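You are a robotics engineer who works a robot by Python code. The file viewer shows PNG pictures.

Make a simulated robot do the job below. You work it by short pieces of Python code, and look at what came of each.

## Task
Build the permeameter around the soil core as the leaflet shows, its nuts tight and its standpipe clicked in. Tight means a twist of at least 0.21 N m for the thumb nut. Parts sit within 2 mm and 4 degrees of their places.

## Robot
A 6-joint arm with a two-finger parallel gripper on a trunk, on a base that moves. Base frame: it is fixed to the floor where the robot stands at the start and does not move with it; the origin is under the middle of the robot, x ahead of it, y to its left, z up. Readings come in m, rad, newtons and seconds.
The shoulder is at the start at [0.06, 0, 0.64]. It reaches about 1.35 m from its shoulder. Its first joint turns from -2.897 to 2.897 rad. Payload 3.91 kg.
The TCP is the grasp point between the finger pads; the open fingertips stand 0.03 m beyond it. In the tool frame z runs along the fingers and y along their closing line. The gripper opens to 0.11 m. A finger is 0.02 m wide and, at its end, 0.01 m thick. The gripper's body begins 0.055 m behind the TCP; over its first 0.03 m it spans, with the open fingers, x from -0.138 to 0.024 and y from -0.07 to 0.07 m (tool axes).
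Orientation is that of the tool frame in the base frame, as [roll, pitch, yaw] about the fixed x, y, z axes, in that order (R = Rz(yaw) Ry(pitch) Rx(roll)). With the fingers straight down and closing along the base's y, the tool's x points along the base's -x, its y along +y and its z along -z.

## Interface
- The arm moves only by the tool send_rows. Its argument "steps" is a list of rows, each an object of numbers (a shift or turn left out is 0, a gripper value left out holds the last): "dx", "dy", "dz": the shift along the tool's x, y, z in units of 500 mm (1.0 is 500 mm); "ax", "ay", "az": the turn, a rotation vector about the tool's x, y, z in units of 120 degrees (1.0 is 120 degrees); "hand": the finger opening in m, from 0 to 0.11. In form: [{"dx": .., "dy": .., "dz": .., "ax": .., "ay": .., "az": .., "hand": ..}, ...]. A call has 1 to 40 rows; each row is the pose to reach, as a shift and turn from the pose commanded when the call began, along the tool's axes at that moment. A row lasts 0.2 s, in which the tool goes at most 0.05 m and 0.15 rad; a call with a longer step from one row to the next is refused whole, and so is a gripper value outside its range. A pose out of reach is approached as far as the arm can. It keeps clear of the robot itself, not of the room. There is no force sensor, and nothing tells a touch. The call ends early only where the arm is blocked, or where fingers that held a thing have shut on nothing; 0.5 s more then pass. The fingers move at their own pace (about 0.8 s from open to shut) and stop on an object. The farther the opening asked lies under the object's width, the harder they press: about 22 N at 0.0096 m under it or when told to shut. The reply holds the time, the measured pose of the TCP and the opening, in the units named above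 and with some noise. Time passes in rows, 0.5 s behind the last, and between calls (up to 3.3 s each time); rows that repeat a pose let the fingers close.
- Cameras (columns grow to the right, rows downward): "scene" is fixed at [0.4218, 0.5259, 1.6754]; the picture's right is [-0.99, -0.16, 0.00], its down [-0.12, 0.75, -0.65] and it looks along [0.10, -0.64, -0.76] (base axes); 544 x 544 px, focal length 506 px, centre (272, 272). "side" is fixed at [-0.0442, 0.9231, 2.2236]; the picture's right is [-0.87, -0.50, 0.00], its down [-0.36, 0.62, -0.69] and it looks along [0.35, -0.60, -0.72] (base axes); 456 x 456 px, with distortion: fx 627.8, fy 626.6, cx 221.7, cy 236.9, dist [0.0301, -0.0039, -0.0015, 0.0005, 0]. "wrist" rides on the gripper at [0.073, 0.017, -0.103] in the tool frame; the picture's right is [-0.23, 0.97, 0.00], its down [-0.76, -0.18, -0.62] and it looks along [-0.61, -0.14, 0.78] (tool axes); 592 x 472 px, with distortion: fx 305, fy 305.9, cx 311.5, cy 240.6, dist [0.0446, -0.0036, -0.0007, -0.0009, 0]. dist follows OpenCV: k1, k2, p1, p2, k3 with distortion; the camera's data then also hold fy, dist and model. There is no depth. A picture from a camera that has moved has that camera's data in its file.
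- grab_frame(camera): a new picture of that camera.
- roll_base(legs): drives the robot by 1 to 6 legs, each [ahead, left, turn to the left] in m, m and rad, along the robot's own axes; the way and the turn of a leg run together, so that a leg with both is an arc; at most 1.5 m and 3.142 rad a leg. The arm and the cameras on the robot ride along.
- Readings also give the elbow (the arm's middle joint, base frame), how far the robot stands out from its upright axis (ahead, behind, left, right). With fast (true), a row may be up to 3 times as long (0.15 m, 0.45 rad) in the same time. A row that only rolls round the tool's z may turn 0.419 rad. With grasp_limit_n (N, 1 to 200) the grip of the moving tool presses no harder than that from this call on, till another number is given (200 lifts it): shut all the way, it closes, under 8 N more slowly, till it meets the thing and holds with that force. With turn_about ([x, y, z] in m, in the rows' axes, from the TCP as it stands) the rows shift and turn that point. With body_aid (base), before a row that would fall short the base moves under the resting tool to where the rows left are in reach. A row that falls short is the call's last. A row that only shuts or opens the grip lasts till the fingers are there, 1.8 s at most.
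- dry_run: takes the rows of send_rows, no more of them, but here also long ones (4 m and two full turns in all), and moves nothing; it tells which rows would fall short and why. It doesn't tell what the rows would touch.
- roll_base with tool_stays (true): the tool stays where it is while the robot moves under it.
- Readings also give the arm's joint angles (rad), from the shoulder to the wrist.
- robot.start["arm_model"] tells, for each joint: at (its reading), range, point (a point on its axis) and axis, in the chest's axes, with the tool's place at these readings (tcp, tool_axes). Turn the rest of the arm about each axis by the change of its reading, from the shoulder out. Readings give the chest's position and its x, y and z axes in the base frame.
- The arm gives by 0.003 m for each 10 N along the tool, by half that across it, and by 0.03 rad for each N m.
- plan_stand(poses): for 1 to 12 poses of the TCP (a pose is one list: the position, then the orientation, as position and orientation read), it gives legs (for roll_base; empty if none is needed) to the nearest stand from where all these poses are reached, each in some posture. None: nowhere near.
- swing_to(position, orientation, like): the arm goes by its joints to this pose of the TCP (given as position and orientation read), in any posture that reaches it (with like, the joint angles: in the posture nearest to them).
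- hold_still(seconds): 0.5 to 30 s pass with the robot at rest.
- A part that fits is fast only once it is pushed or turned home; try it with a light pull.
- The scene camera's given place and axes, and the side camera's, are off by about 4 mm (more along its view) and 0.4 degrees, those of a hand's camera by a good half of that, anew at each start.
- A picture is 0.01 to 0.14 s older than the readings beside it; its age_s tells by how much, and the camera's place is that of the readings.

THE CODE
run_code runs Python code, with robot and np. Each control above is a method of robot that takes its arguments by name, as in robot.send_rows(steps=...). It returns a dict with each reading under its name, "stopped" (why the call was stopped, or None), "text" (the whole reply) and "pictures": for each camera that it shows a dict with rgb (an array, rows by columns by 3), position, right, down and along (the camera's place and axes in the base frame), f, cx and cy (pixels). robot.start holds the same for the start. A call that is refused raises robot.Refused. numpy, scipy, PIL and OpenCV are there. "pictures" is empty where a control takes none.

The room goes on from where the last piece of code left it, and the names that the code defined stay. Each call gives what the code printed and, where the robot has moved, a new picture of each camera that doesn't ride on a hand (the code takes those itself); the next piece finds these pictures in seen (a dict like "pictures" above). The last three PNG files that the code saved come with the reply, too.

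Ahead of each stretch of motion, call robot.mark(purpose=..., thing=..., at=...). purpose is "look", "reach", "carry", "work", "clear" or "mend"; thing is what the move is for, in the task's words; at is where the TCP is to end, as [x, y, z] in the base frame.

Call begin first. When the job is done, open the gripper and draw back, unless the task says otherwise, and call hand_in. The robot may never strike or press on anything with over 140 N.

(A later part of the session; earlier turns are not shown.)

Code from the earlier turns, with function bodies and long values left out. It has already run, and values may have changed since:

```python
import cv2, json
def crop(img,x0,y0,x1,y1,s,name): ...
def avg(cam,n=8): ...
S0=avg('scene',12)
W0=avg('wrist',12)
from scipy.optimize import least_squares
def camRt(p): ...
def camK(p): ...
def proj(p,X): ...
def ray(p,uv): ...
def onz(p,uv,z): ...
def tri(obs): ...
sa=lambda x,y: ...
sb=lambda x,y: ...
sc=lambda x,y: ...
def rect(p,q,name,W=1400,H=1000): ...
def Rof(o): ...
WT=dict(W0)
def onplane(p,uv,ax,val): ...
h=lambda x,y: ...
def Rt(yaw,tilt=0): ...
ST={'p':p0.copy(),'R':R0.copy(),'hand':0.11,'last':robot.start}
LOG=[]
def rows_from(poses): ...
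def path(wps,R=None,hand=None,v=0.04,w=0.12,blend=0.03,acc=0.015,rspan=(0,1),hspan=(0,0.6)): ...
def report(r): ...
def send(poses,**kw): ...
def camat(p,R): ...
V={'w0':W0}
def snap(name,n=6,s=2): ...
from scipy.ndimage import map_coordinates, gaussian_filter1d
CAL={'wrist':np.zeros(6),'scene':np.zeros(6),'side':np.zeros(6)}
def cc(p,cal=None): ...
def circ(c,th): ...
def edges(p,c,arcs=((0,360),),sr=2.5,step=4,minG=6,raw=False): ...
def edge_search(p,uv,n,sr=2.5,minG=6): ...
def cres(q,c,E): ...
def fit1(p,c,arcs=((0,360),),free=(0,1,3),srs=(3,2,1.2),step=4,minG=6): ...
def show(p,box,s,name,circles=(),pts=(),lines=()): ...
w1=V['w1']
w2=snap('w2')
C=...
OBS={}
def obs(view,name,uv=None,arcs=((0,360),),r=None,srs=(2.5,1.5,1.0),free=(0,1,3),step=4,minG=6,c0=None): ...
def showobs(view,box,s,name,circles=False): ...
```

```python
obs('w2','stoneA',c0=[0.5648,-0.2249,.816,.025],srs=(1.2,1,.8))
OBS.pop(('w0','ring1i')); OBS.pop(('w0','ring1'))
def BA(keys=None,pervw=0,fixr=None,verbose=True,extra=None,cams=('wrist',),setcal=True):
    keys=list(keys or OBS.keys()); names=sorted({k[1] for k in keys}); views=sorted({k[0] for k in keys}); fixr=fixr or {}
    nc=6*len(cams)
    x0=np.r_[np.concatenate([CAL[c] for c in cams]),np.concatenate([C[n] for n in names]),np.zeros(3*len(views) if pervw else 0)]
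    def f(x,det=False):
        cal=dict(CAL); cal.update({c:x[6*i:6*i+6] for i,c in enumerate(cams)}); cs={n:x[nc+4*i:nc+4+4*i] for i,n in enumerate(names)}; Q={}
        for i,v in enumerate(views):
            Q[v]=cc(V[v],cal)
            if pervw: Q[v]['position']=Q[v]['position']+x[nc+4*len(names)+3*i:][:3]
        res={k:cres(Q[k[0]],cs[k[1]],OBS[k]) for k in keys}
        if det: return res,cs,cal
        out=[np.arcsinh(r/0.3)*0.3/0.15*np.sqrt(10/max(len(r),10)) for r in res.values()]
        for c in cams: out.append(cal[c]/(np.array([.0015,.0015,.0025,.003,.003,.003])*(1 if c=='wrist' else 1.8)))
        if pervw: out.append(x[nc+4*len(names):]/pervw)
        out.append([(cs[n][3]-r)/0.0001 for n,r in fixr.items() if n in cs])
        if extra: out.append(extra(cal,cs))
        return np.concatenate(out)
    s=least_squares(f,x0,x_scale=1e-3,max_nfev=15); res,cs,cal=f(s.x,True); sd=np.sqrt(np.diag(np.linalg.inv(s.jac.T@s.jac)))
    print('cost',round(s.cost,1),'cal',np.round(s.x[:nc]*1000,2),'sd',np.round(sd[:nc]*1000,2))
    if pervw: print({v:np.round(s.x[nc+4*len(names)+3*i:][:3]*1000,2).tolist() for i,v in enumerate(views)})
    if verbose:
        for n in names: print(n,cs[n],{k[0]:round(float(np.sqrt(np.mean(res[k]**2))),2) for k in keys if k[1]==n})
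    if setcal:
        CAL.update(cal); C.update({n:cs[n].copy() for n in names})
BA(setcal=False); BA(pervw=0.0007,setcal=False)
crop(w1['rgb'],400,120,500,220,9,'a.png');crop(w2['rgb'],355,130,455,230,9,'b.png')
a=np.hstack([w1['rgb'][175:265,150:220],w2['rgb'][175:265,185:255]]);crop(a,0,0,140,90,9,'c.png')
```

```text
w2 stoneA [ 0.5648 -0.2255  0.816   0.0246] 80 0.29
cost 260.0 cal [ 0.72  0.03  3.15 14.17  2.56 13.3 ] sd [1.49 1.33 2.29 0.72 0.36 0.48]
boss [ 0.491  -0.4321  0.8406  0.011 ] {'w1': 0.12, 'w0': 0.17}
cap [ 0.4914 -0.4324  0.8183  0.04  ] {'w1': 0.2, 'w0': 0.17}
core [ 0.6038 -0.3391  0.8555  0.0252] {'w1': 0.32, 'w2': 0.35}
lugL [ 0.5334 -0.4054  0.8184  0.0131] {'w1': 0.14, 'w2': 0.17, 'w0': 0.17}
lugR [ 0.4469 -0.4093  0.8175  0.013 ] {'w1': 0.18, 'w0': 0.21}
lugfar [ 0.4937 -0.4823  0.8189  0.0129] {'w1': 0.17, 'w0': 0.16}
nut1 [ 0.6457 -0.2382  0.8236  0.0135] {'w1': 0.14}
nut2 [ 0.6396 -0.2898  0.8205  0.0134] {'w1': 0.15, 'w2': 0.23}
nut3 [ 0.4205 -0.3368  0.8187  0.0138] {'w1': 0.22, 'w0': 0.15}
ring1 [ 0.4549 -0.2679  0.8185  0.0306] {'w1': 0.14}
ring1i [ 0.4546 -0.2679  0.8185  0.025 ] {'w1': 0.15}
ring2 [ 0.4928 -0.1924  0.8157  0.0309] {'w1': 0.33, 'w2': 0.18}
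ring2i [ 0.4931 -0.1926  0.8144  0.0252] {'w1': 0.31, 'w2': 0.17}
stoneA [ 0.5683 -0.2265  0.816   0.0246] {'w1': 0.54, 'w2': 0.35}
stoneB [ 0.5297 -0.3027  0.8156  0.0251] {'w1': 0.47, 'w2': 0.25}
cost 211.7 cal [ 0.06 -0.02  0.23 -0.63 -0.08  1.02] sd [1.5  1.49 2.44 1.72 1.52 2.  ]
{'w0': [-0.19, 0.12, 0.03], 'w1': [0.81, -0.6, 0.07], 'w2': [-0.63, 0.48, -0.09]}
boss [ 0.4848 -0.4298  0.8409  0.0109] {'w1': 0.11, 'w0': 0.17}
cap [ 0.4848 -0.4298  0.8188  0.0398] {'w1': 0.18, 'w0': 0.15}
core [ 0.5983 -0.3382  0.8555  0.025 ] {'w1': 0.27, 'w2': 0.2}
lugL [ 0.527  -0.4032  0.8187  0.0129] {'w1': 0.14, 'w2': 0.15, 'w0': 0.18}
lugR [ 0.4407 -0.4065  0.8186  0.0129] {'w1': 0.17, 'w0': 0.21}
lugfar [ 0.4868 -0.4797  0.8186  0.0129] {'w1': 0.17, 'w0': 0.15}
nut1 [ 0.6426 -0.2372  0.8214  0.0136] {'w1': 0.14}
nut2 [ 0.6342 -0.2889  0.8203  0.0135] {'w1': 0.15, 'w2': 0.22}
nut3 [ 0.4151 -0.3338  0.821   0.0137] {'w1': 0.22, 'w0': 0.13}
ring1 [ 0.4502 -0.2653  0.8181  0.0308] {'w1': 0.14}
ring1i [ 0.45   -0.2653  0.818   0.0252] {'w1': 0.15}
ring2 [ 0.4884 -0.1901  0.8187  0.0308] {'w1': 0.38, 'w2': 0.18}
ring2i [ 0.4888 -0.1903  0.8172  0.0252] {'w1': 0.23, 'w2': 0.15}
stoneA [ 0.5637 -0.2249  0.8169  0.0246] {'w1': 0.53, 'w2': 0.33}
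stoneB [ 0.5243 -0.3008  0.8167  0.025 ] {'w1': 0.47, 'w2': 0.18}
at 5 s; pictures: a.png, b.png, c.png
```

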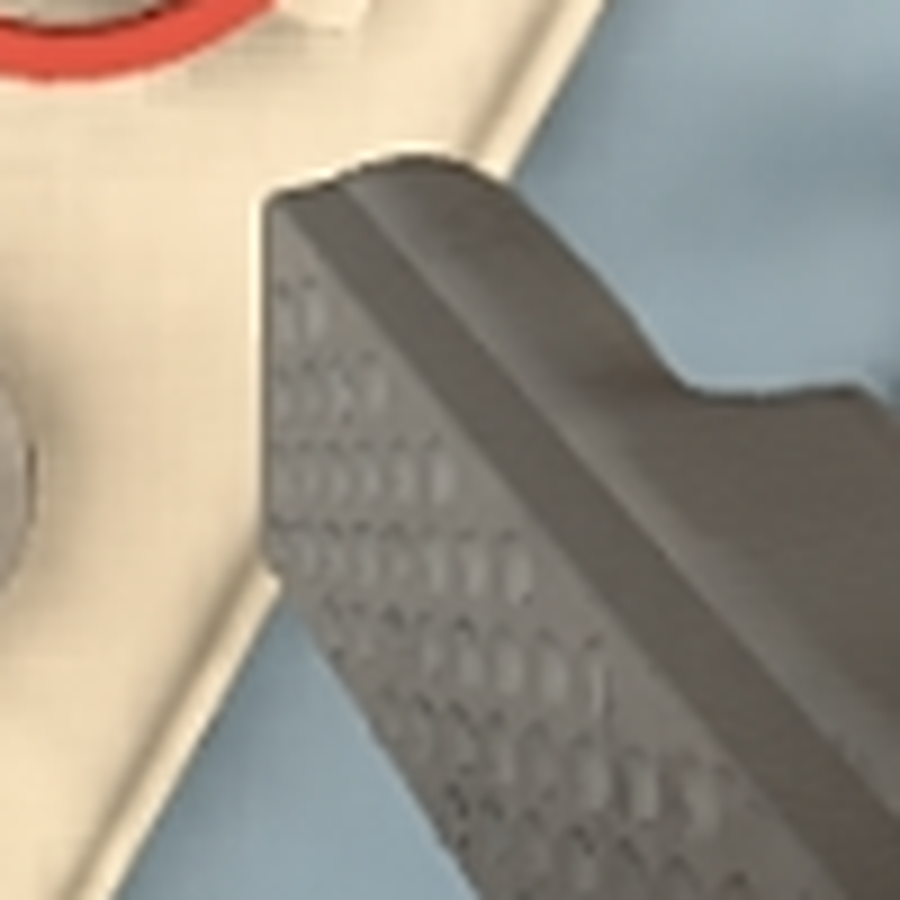

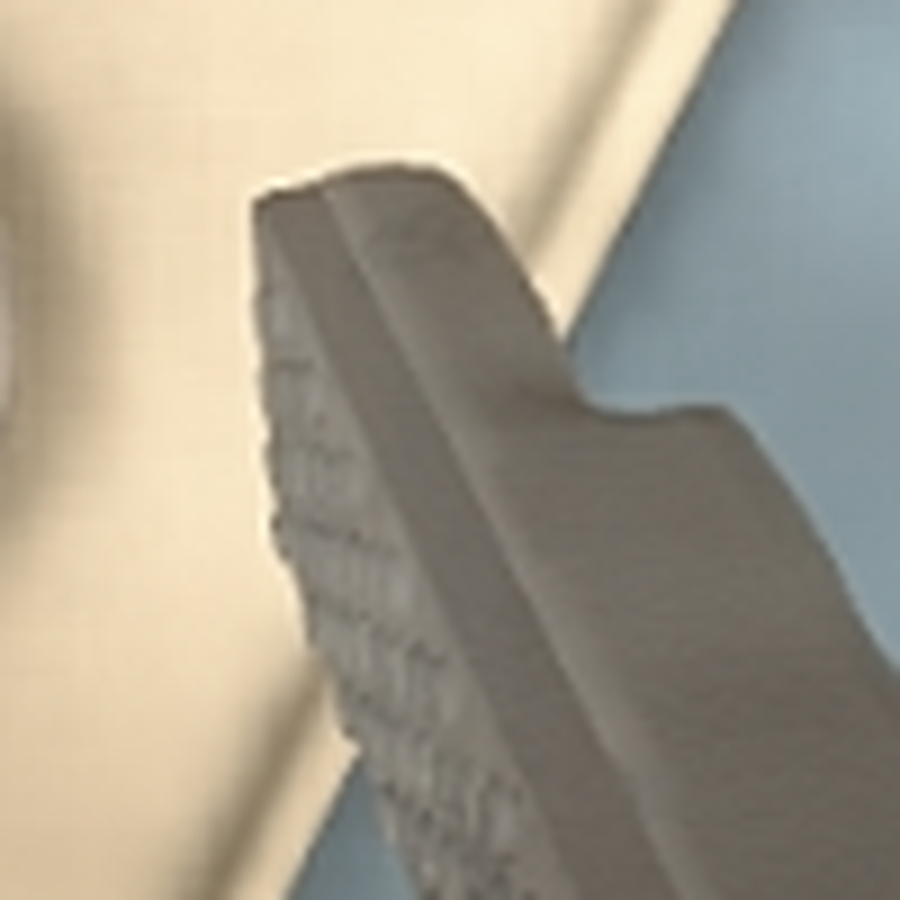

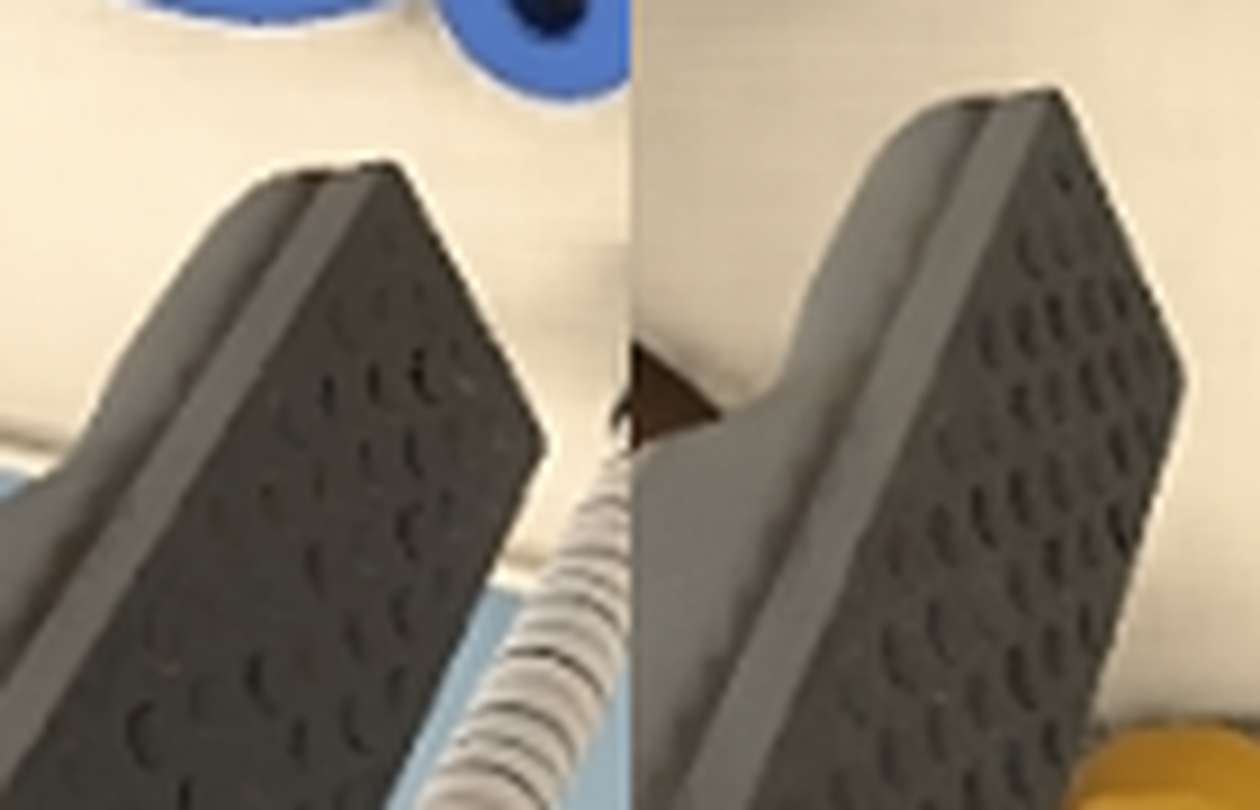

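```python
FC=[(1,1,.11,(429.06,141.7)),(1,1,.07,(382.8,151.6)),(1,-1,.11,(193.5,192.5)),(1,-1,.07,(231.9,184.4)),(-1,-1,.11,(210.4,223.9)),(-1,-1,.07,(246.3,216.2)),(-1,1,.11,(428.8,180.6))]
def f(x):
    return np.concatenate([proj(WT,[x[0]+a*x[3],x[1]+b*(w/2+x[4]),x[2]])[0]-uv for a,b,w,uv in FC])
s=least_squares(f,[0,0,.03,.01,0],x_scale=1e-3); print(s.x*1000,np.round(s.fun,2))
# bottom rims -> tray floor height
def vdir(p,c):
    d=cc(p)['position'][:2]-np.array(c[:2]); return np.degrees(np.arctan2(d[1],d[0]))
for v,k,r,z in [('w2','stoneB',.025,.8165),('w2','stoneA',.025,.8165),('w1','stoneA',.025,.8165),('w2','core',.025,.8555),('w1','core',.025,.8555),('w2','lugL',.013,.8183),('w1','cap',.04,.8183)]:
    c=np.array(C[k],float); c[3]=r; c[2]=z; q=cc(V[v])
    c[:2]=least_squares(lambda x:cres(q,[x[0],x[1],z,r],OBS[(v,k)]),c[:2],x_scale=1e-3,loss='cauchy',f_scale=.3).x
    a=vdir(V[v],c); b=c.copy(); b[2]=0.806
    b,E,sd=fit1(V[v],b,((a-45,a+45),),free=(2,),srs=(2,1.5,1)); print(v,k,c,'bottom',b[2],'h',c[2]-b[2],len(E),sd)
crop(w2['rgb'],110,55,370,220,5,'a.png')
```

```text
[ 2.1047 -0.2163 28.686   9.5696  1.1505] [-0.02 -0.62 -0.07  0.    0.03  0.4   0.08  0.32  0.16  0.08  0.04  0.68 -0.21 -0.72]
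w2 stoneB [ 0.5248 -0.3015  0.8165  0.025 ] bottom 0.8061322876442882 h 0.010367712355711767 23 0.09746356186996671
w2 stoneA [ 0.5647 -0.2259  0.8165  0.025 ] bottom 0.8006455175926195 h 0.01585448240738052 19 0.2521881756764466
w1 stoneA [ 0.5634 -0.2238  0.8165  0.025 ] bottom 0.8060850981898825 h 0.010414901810117505 23 0.10725224647744541
w2 core [ 0.599  -0.339   0.8555  0.025 ] bottom 0.8073472319950448 h 0.04815276800495527 17 0.17676711654689412
w1 core [ 0.5977 -0.3378  0.8555  0.025 ] bottom 0.8077472812851925 h 0.047752718714807574 23 0.09983743140182189
w2 lugL [ 0.5276 -0.4044  0.8183  0.013 ] bottom 0.80668623872116 h 0.011613761278840062 23 0.08074263677457447
w1 cap [ 0.4841 -0.4295  0.8183  0.04  ] bottom 0.8066718202758615 h 0.011628179724138543 21 0.16666008241214014
at 5 s; pictures: a.png
```

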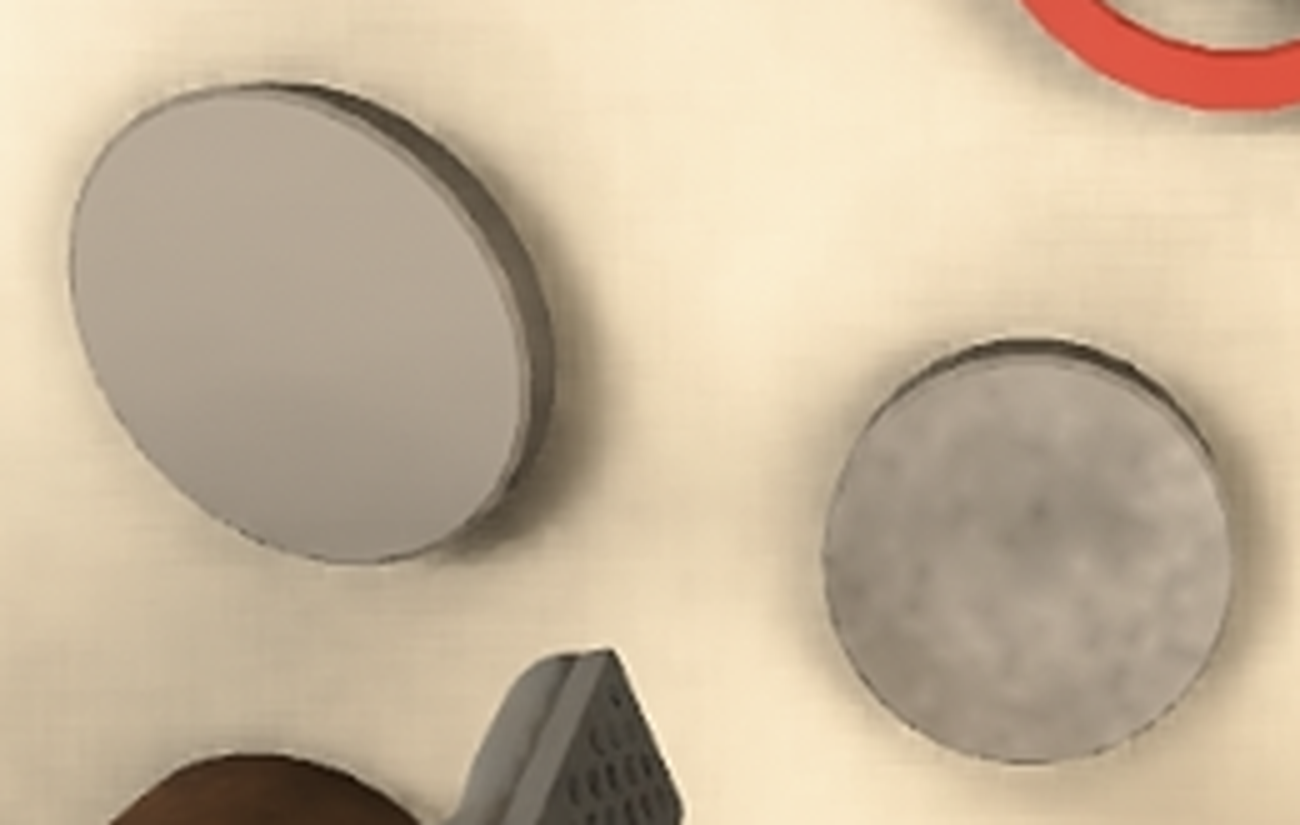

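```python
WT['position']=np.array([0.0732,0.0168,-0.1032])
Rw,_=camRt(WT); CAL['wrist']=np.r_[Rw@(np.array([0.0704,0.0175,-0.1024])-WT['position']),0,0,0]
def tool(p):
    Rc,tc=camRt(p); Rw,tw=camRt(WT); R=Rc.T@Rw; return tc-R@tw+p.get('dt',0),R
def tip(p):
    t,R=tool(p); return t+R[:,2]*0.03
def ctip(): return ST['p']+ST['R'][:,2]*0.03
def tcp_for(tp,R): return np.array(tp,float)-R[:,2]*0.03
def refit(v,k,z,r):
    q=cc(V[v]); return np.r_[least_squares(lambda x:cres(q,[x[0],x[1],z,r],OBS[(v,k)]),np.array(C[k][:2]),x_scale=1e-3,loss='cauchy',f_scale=.3).x,z,r]
cal0=CAL['wrist'].copy()
BA(pervw=0.0007,fixr={'cap':.04,'stoneB':.025,'core':.025},extra=lambda cal,cs:(cal['wrist']-cal0)/1e-5)
c=refit('w2','stoneA',C['stoneB'][2],.025); print(c,tip(w2),ctip())
ZF=C['cap'][2]-0.012; print('floor',ZF)
d=np.array([c[0],c[1],ZF+0.0055])-tip(w2); print(d)
```

```text
cost 214.7 cal [ 1.32  1.5   2.23 -0.    0.    0.  ] sd [0.01 0.01 0.01 0.01 0.01 0.01]
{'w0': [-0.75, -0.03, -0.2], 'w1': [0.93, -0.53, 0.19], 'w2': [-0.17, 0.56, 0.01]}
boss [ 0.4877 -0.4292  0.8396  0.0109] {'w1': 0.11, 'w0': 0.16}
cap [ 0.4877 -0.4292  0.8174  0.0399] {'w1': 0.19, 'w0': 0.16}
core [ 0.6014 -0.3376  0.8544  0.025 ] {'w1': 0.27, 'w2': 0.2}
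lugL [ 0.53   -0.4026  0.8175  0.013 ] {'w1': 0.13, 'w2': 0.15, 'w0': 0.18}
lugR [ 0.4436 -0.4058  0.8173  0.0129] {'w1': 0.17, 'w0': 0.21}
lugfar [ 0.4897 -0.4792  0.8173  0.0129] {'w1': 0.17, 'w0': 0.15}
nut1 [ 0.6489 -0.236   0.8161  0.0138] {'w1': 0.14}
nut2 [ 0.6374 -0.2881  0.8193  0.0135] {'w1': 0.15, 'w2': 0.22}
nut3 [ 0.4179 -0.333   0.8197  0.0138] {'w1': 0.22, 'w0': 0.13}
ring1 [ 0.459  -0.2645  0.7394  0.0385] {'w1': 0.14}
ring1i [ 0.4581 -0.2645  0.7466  0.0309] {'w1': 0.15}
ring2 [ 0.4915 -0.1891  0.8175  0.0309] {'w1': 0.37, 'w2': 0.18}
ring2i [ 0.4919 -0.1893  0.8161  0.0252] {'w1': 0.23, 'w2': 0.15}
stoneA [ 0.5669 -0.224   0.8158  0.0246] {'w1': 0.53, 'w2': 0.33}
stoneB [ 0.5273 -0.2999  0.8156  0.025 ] {'w1': 0.46, 'w2': 0.19}
[ 0.5667 -0.2245  0.8156  0.025 ] [ 0.5619 -0.2255  0.8558] [ 0.5618 -0.2245  0.8553]
floor 0.8054485718241244
[ 0.0049  0.001  -0.0449]
at 5 s; pictures: none, as the robot has not moved
```

```python
C['ring1']=np.array([0.4531,-0.2644,.8172,.031]);C['ring1i']=np.array([0.4531,-0.2644,.8172,.0253])
T=ST['p']+np.array([0.0047,0.0007,-0.0449])
def stay(hand=None,n=1): return [(ST['p'].copy(),ST['R'].copy(),hand)]*n
r=send(path([T+[0,0,0.022],T],acc=0.008))
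w3=snap('w3')
```

```text
t 6.3 stopped None pos [ 0.5709 -0.2218  0.8479] meas-cmd mm [0.2 1.8 7.8] rot mrad [-20.1  -7.6   0.3] w 0.0697 q [0.386, 0.021, 0.0, 1.965, -0.075, 1.267, -0.405]
w3 tool by cam [ 0.5692 -0.2239  0.8467] vs meas mm [-1.69 -2.14 -1.21] mrad [-2.7  3.8  2.3]
at 7 s; pictures: scene, side, w.png
```

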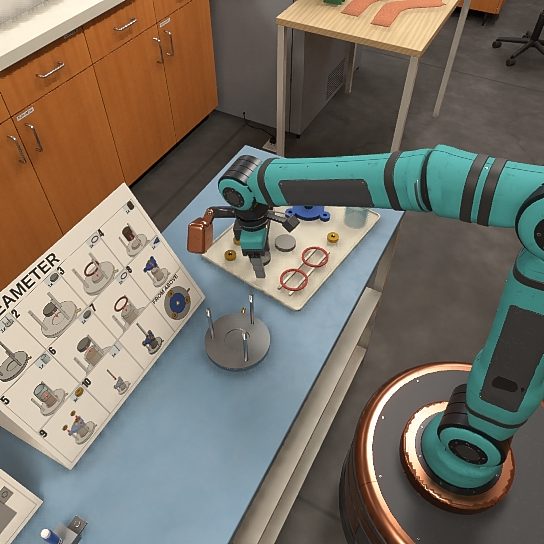

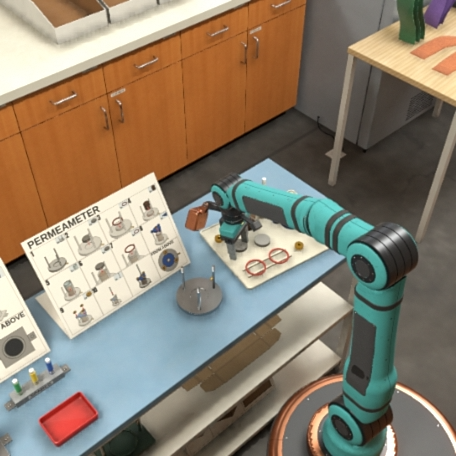

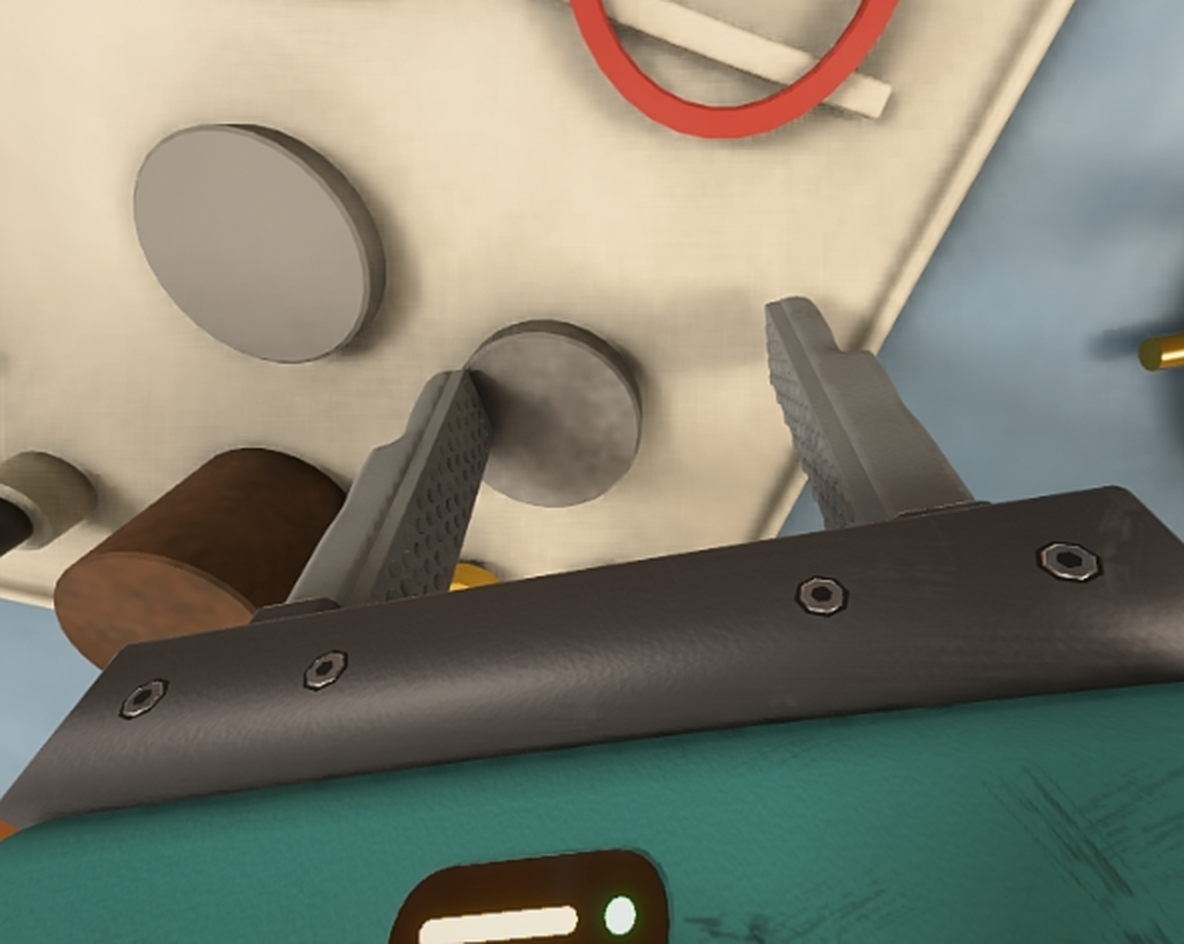

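```python
print(r['text']); print(LOG[-2][2]['text'])
show(w3,(0,0,592,360),2,'a.png',[C[k] for k in ['stoneA','stoneB','core','ring2','nut2']])
S3=avg('scene',6);S3['kind']='scene'
a=np.hstack([S0['rgb'][150:380,180:340],S3['rgb'][150:380,180:340]]);crop(a,0,0,320,230,4,'b.png')
print({k:v for k,v in w3.items() if k in('position','right','down','along','f','cx','cy')})
print({k:v for k,v in w2.items() if k in('position','right','down','along','f','cx','cy')})
```

```text
time_s: 6.3
position: [0.5709, -0.2218, 0.8479]
orientation: [-3.121, -0.133, -3.097]
width: 0.0697
joint angles: [0.386, 0.021, 0.0, 1.965, -0.075, 1.267, -0.405]
elbow: [0.1152, -0.0227, 1.2341]
joints allow a turn about the tool's z of: [3.316, -2.443]
robot x, y, heading: [0.0027, -0.0027, -0.002]
stands out: [0.717, 0.305, 0.305, 0.305]
chest position: [0.0619, -0.0007, 0.6391]
chest axes: [[1.0, 0.0001, -0.0019], [-0.0001, 1.0, 0.0002], [0.0019, -0.0002, 1.0]]
time_s: 5.1
position: [0.567, -0.2241, 0.8852]
orientation: [-3.138, -0.138, -3.092]
width: 0.07
joint angles: [0.396, -0.002, 0.0, 1.918, -0.061, 1.347, -0.428]
elbow: [0.1014, -0.0183, 1.2335]
joints allow a turn about the tool's z of: [3.316, -2.443]
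robot x, y, heading: [0.0027, -0.0027, -0.002]
stands out: [0.712, 0.305, 0.305, 0.305]
chest position: [0.0625, -0.0011, 0.639]
chest axes: [[1.0, 0.0001, -0.0028], [-0.0001, 1.0, 0.0008], [0.0028, -0.0008, 1.0]]
{'position': array([ 0.5099, -0.2075,  0.9585]), 'right': array([ 0.1781,  0.9826, -0.0535]), 'down': array([ 0.8457, -0.125 ,  0.5189]), 'along': array([ 0.5031, -0.1376, -0.8532]), 'f': 305.0, 'cx': 311.5, 'cy': 240.6}
{'position': array([ 0.5071, -0.2113,  0.9979]), 'right': array([ 0.1758,  0.9839, -0.0329]), 'down': array([ 0.8478, -0.1342,  0.5131]), 'along': array([ 0.5003, -0.1181, -0.8577]), 'f': 305.0, 'cx': 311.5, 'cy': 240.6}
at 10 s; pictures: a.png, b.png
```

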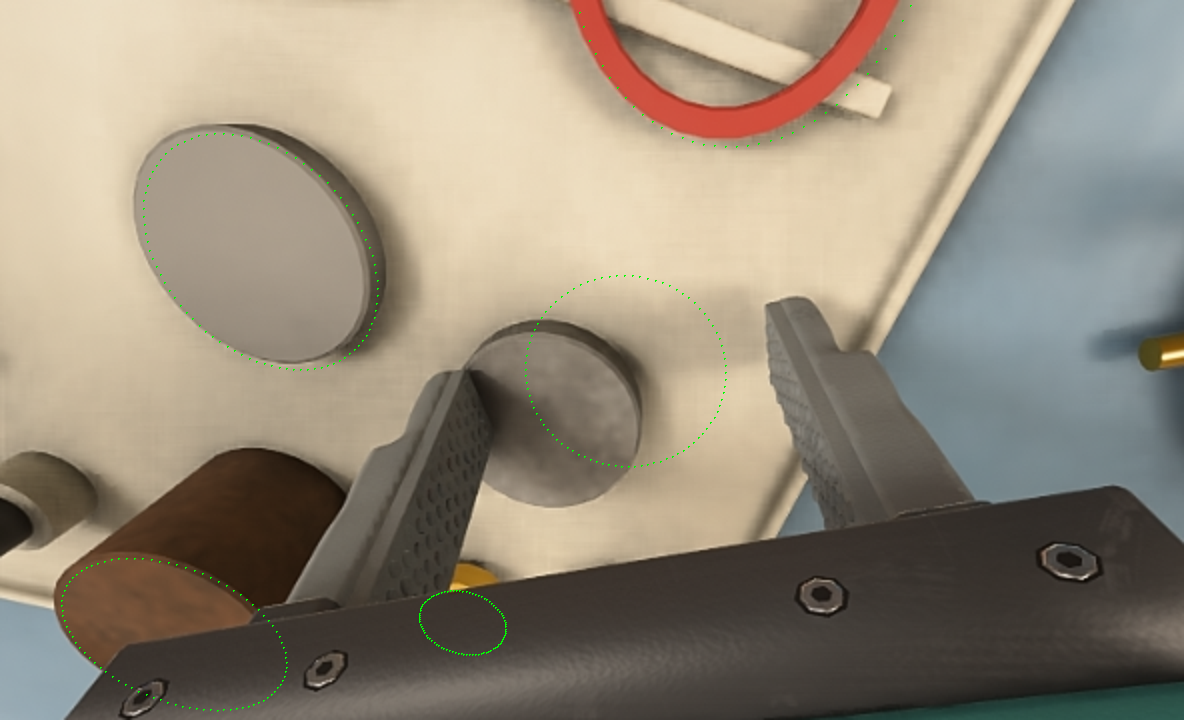

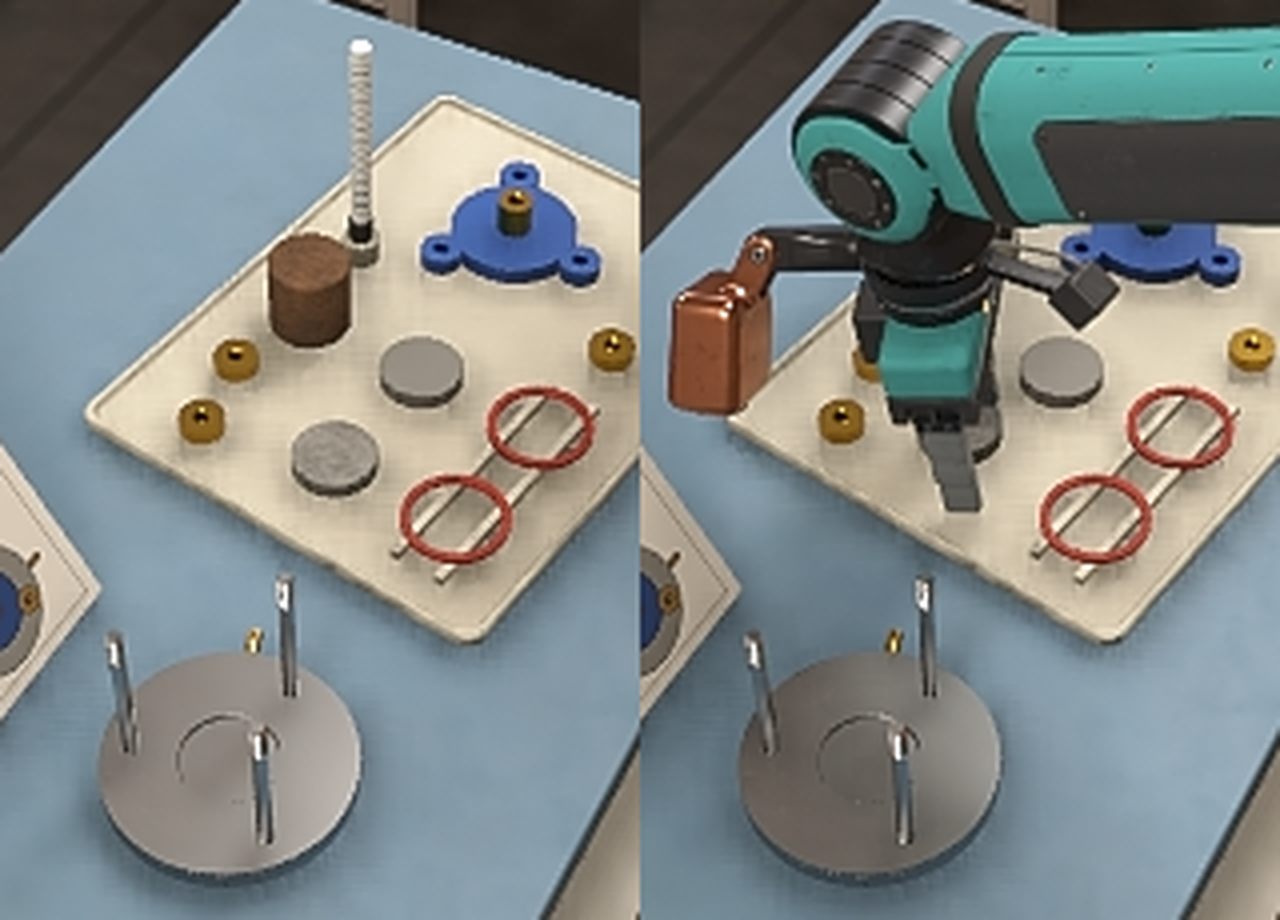

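```python
w3=snap('w3')
cB=obs('w3','stoneB',(126,123),srs=(3,1.5,1,.8)); 
cA=obs('w3','stoneA',(272,209),r=.025,arcs=((-40,230),),srs=(4,2,1,.8))
showobs('w3',(50,40,400,280),3.5,'a.png'); print(tip(w3),ctip(),C['stoneB'])
```

```text
w3 tool by cam [ 0.5701 -0.2223  0.8477] vs meas mm [-0.76 -0.52 -0.2 ] mrad [-3.5  2.2 -0.7]
w3 stoneB [ 0.5258 -0.3004  0.8156  0.0253] 56 0.34
w3 stoneA [ 0.575  -0.2437  0.8158  0.0238] 48 0.25
[ 0.5661 -0.2232  0.818 ] [ 0.5665 -0.2238  0.8104] [ 0.5273 -0.2999  0.8156  0.025 ]
at 14 s; pictures: w.png, a.png
```

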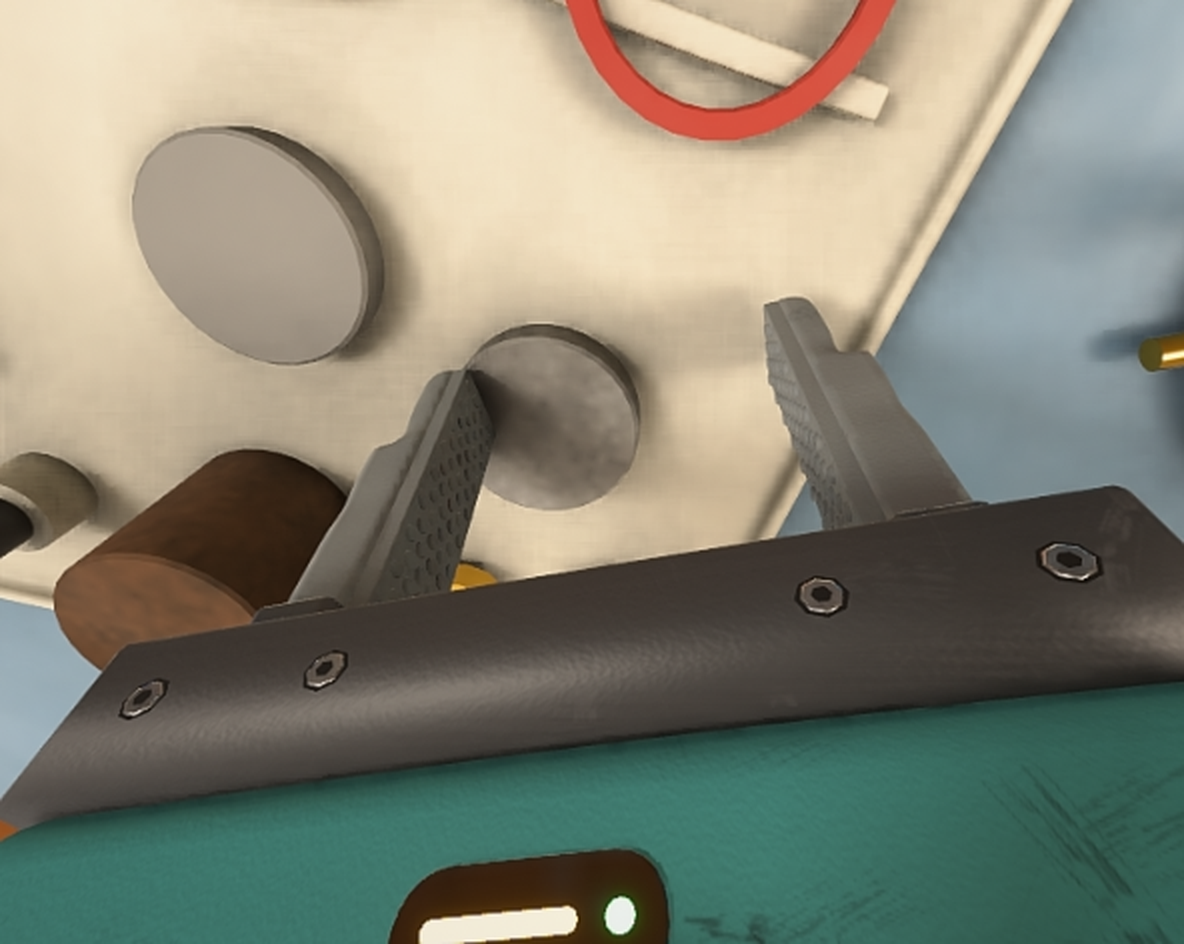

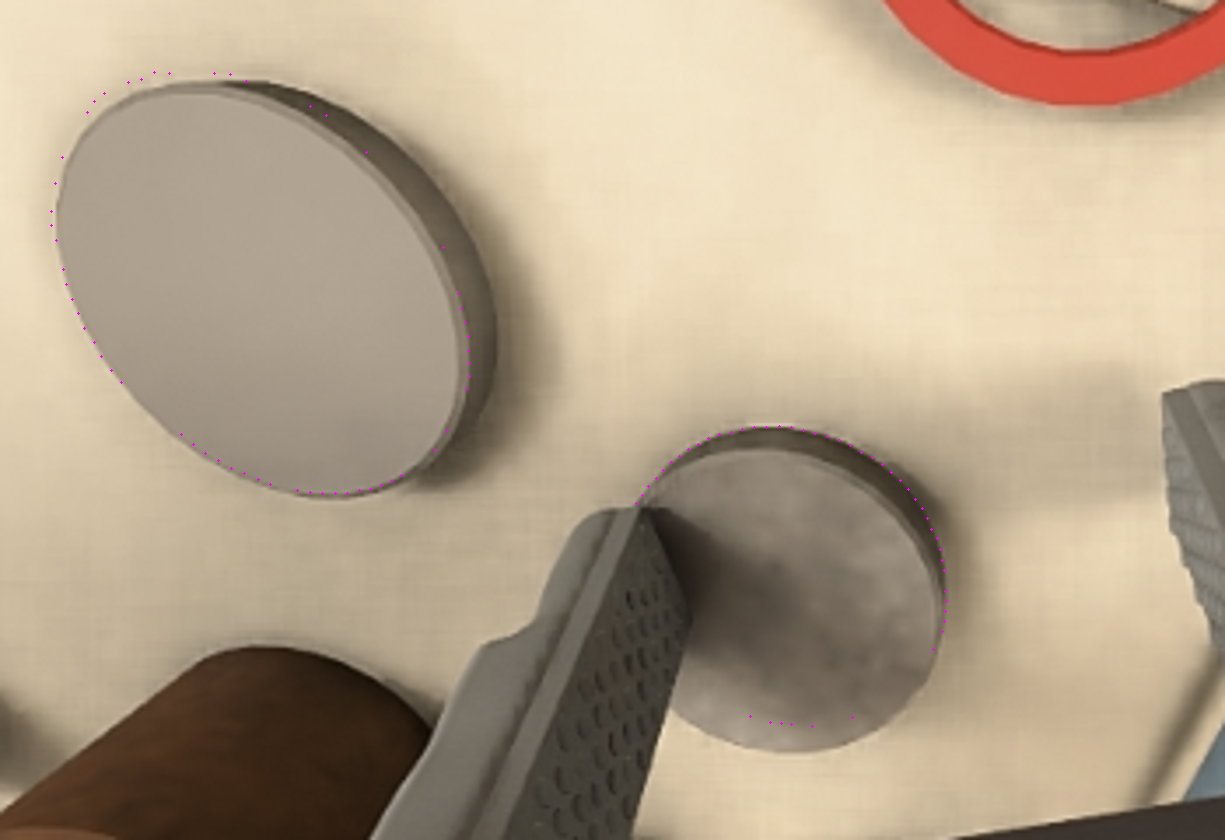

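```python
robot.mark(purpose='mend',thing='lower porous stone',at=[0.583,-0.245,0.84])
Rl=Rt(2.7,8)
r=send(path([ST['p']+[0,0,0.02],tcp_for((0.579,-0.2453,0.828),Rl)],acc=0.008,blend=0.008))
w4=snap('w4')
def score_pts(p,uv,n):
    if 'g' not in p:
        from scipy.ndimage import gaussian_filter
        p['g']=[[gaussian_filter(p['rgb'][...,k].astype(float),0.7,order=o) for o in((0,1),(1,0))] for k in range(3)]
    return np.sqrt(sum((map_coordinates(gx,[uv[:,1],uv[:,0]],order=1)*n[:,0]+map_coordinates(gy,[uv[:,1],uv[:,0]],order=1)*n[:,1])**2 for gx,gy in p['g']))
def handmask(w,grow=2):
    m=np.zeros((472,592),np.uint8); T=cc(WT)
    for s in(1,-1):
        for z0,z1,th in((0.03,0.003,0.011),(0.003,-0.056,0.0165)):
            P=proj(T,[[x,s*(w/2+0.001+t),z] for x in(-.0098,.0098) for t in(0,th) for z in(z0,z1)])
            cv2.fillConvexPoly(m,cv2.convexHull(np.round(P).astype(np.int32)),1)
    cv2.fillPoly(m,[np.array([(0,402),(64,321),(274,286),(558,242),(592,268),(592,472),(0,472)])],1)
    return cv2.dilate(m,np.ones((2*grow+1,2*grow+1),np.uint8))>0
def visible(p,uv):
    H,W=p['rgb'].shape[:2]; ok=(uv[:,0]>3)&(uv[:,0]<W-4)&(uv[:,1]>3)&(uv[:,1]<H-4)
    if p.get('kind','wrist')=='wrist':
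        if 'mask' not in p: p['mask']=handmask(p.get('w',0.11))
        i=np.clip(np.round(uv).astype(int),0,[W-1,H-1]); ok&=~p['mask'][i[:,1],i[:,0]]
    return ok
def samples(q,parts,X,step=3):
    UV=[];N=[];ID=[]
    for j,(dx,dy,dz,r,arcs) in enumerate(parts):
        c=[X[0]+dx,X[1]+dy,X[2]+dz,r]; d=q['position'][:2]-c[:2]; a0=np.degrees(np.arctan2(d[1],d[0]))
        if arcs=='all': th=np.arange(0,360,step)
        elif arcs[0]=='near': th=a0+np.arange(-arcs[1],arcs[1],step)
        elif arcs[0]=='far': th=a0+180+np.arange(-arcs[1],arcs[1],step)
        else: th=np.concatenate([np.arange(a,b,step) for a,b in arcs])
        th=np.radians(th); uv=proj(q,circ(c,th)); tg=proj(q,circ(c,th+1e-3))-uv; tg/=np.linalg.norm(tg,axis=1,keepdims=True)
        UV.append(uv);N.append(np.c_[tg[:,1],-tg[:,0]]);ID.append(np.full(len(th),j))
    return np.vstack(UV),np.vstack(N),np.concatenate(ID)
def locate(p,parts,X0,rng=0.004,fz=False,cap=25,quiet=False,sr=1.2,minG=4,gs=0.0005):
    q=cc(p); X0=np.array(X0,float); best=(-1,X0)
    for dx in np.arange(-rng,rng+1e-9,gs):
        for dy in np.arange(-rng,rng+1e-9,gs):
            X=X0+[dx,dy,0]; uv,n,_=samples(q,parts,X,6); ok=visible(p,uv)
            if ok.sum()<4: continue
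            s=np.minimum(score_pts(p,uv[ok],n[ok]),cap).mean()
            if s>best[0]: best=(s,X)
    X=best[1].copy(); k=3 if fz else 2
    for it in range(3):
        uv,n,ID=samples(q,parts,X); ok=visible(p,uv)
        Es=[edge_search(p,uv[ok&(ID==j)],n[ok&(ID==j)],sr,minG) for j in range(len(parts))]
        def f(x,det=False):
            Y=X.copy();Y[:k]=x; o=[cres(q,[Y[0]+a[0],Y[1]+a[1],Y[2]+a[2],a[3]],E) if len(E) else np.zeros(0) for a,E in zip(parts,Es)]
            return o if det else np.concatenate(o)
        X[:k]=least_squares(f,X[:k],loss='cauchy',f_scale=.3,x_scale=1e-3).x
    o=f(X[:k],True)
    if not quiet: print('  located',X,'score',round(best[0],1),[(len(e),round(float(np.median(e)),2),round(float(np.std(e)),2)) for e in o if len(e)])
    p.setdefault('dbg',[]).extend(Es); p['Es']=Es
    return X
STONE=[(0,0,-0.0008,.025,'all'),(0,0,-0.0112,.025,('near',50))]
ZF=0.805
XA=locate(w4,STONE,(0.579,-0.2453,ZF+.012)); XB=locate(w4,STONE,(0.5273,-0.3,ZF+.012)); locate(w4,STONE,XA,rng=0,fz=True); locate(w4,STONE,XB,rng=0,fz=True)
print(tip(w4),ctip()); show(w4,(50,0,450,300),3,'w.png',pts=w4['dbg'])
```

```text
t 15.1 stopped None pos [ 0.5843 -0.2449  0.8596] meas-cmd mm [1.1 0.2 1.9] rot mrad [ 0.7 -2.6  0.4] w 0.0699 q [0.417, 0.051, 0.0, 1.908, -0.065, 1.302, -0.445]
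w4 tool by cam [ 0.584  -0.2459  0.8585] vs meas mm [-0.29 -0.99 -1.08] mrad [0.1 2.4 2.3]
  located [ 0.5794 -0.2466  0.817 ] score 20.3 [(120, -0.0, 0.2), (34, 0.1, 0.12)]
  located [ 0.5273 -0.2997  0.817 ] score 23.4 [(120, 0.1, 0.22), (34, 0.1, 0.13)]
  located [ 0.5794 -0.2466  0.817 ] score 20.9 [(120, -0.0, 0.2), (34, 0.1, 0.12)]
  located [ 0.5273 -0.2998  0.8167] score 24.0 [(120, 0.0, 0.21), (34, 0.1, 0.13)]
[ 0.5798 -0.2461  0.8288] [ 0.579  -0.2453  0.828 ]
at 15 s; pictures: scene, side, w.png
```

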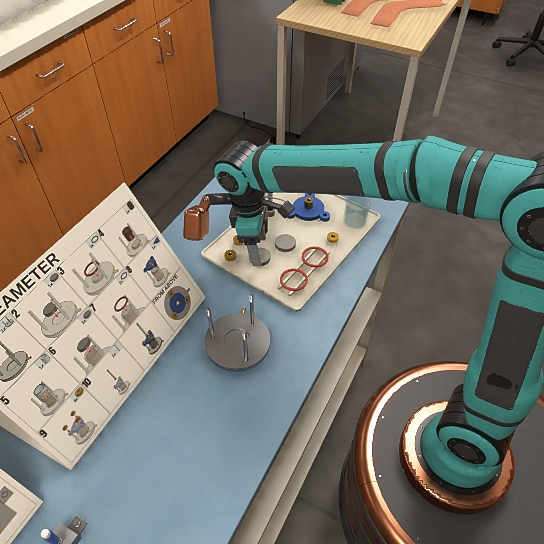

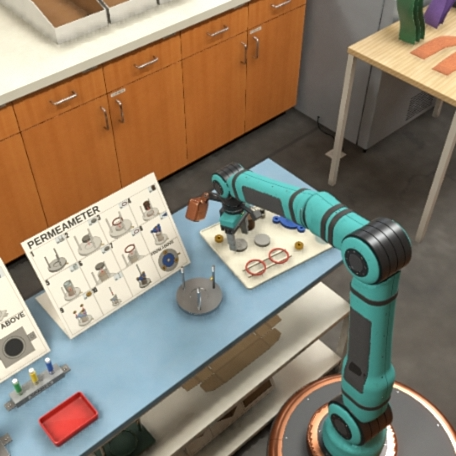

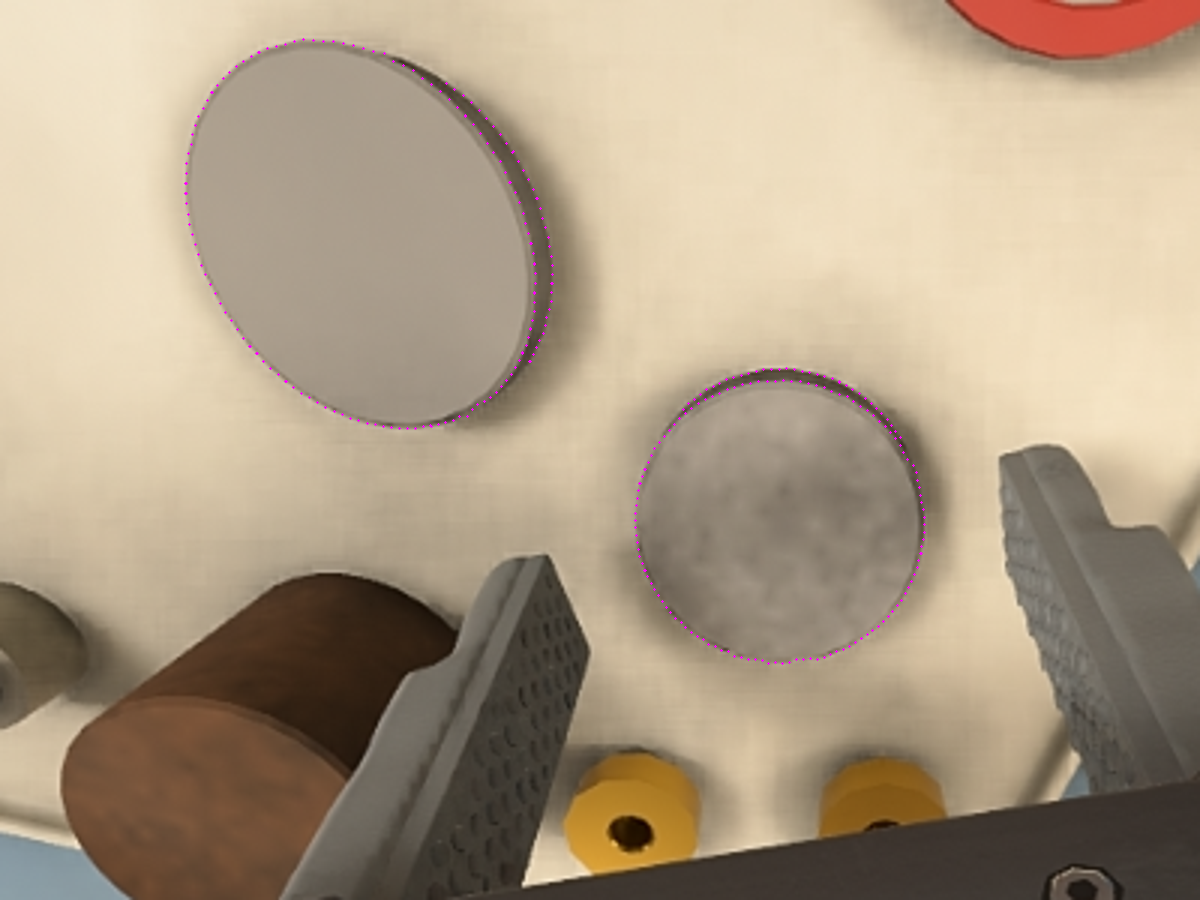

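```python
robot.mark(purpose='reach',thing='lower porous stone',at=[0.582,-0.246,0.84])
T=ST['p']+np.array([-0.0008,-0.0005,-0.0185])
ps=path([T],acc=0.006); ps+= [(T,Rl,0.043)]
r=send(ps)
w5=snap('w5')
X5=locate(w5,STONE,XA,rng=0.003); X5=locate(w5,STONE,X5,rng=0,fz=True); XB5=locate(w5,STONE,XB,rng=0.003,fz=True)
def intool(p,X): t,R=tool(p); return R.T@(np.array(X)-t)
print(tip(w5),ctip(),intool(w5,X5)); show(w5,(50,0,450,300),3,'w.png',pts=w5['dbg'])
```

```text
t 16.5 stopped None pos [ 0.5823 -0.2463  0.8407] meas-cmd mm [-0.1 -0.7  1.5] rot mrad [ 0.6 -0.6  0.4] w 0.0487 q [0.419, 0.061, 0.0, 1.934, -0.065, 1.271, -0.445]
w5 tool by cam [ 0.5826 -0.2468  0.8403] vs meas mm [ 0.29 -0.5  -0.35] mrad [0.3 3.3 2.1]
  located [ 0.579  -0.2471  0.817 ] score 22.6 [(93, -0.1, 0.18), (34, 0.1, 0.12)]
  located [ 0.579  -0.2471  0.8171] score 22.8 [(93, -0.01, 0.18), (34, 0.1, 0.11)]
  located [ 0.527  -0.3     0.8172] score 23.3 [(120, -0.0, 0.21), (34, 0.1, 0.11)]
[ 0.5783 -0.247   0.8107] [ 0.5782 -0.2458  0.8095] [ 0.0003 -0.0001  0.0235]
at 17 s; pictures: scene, side, w.png
```

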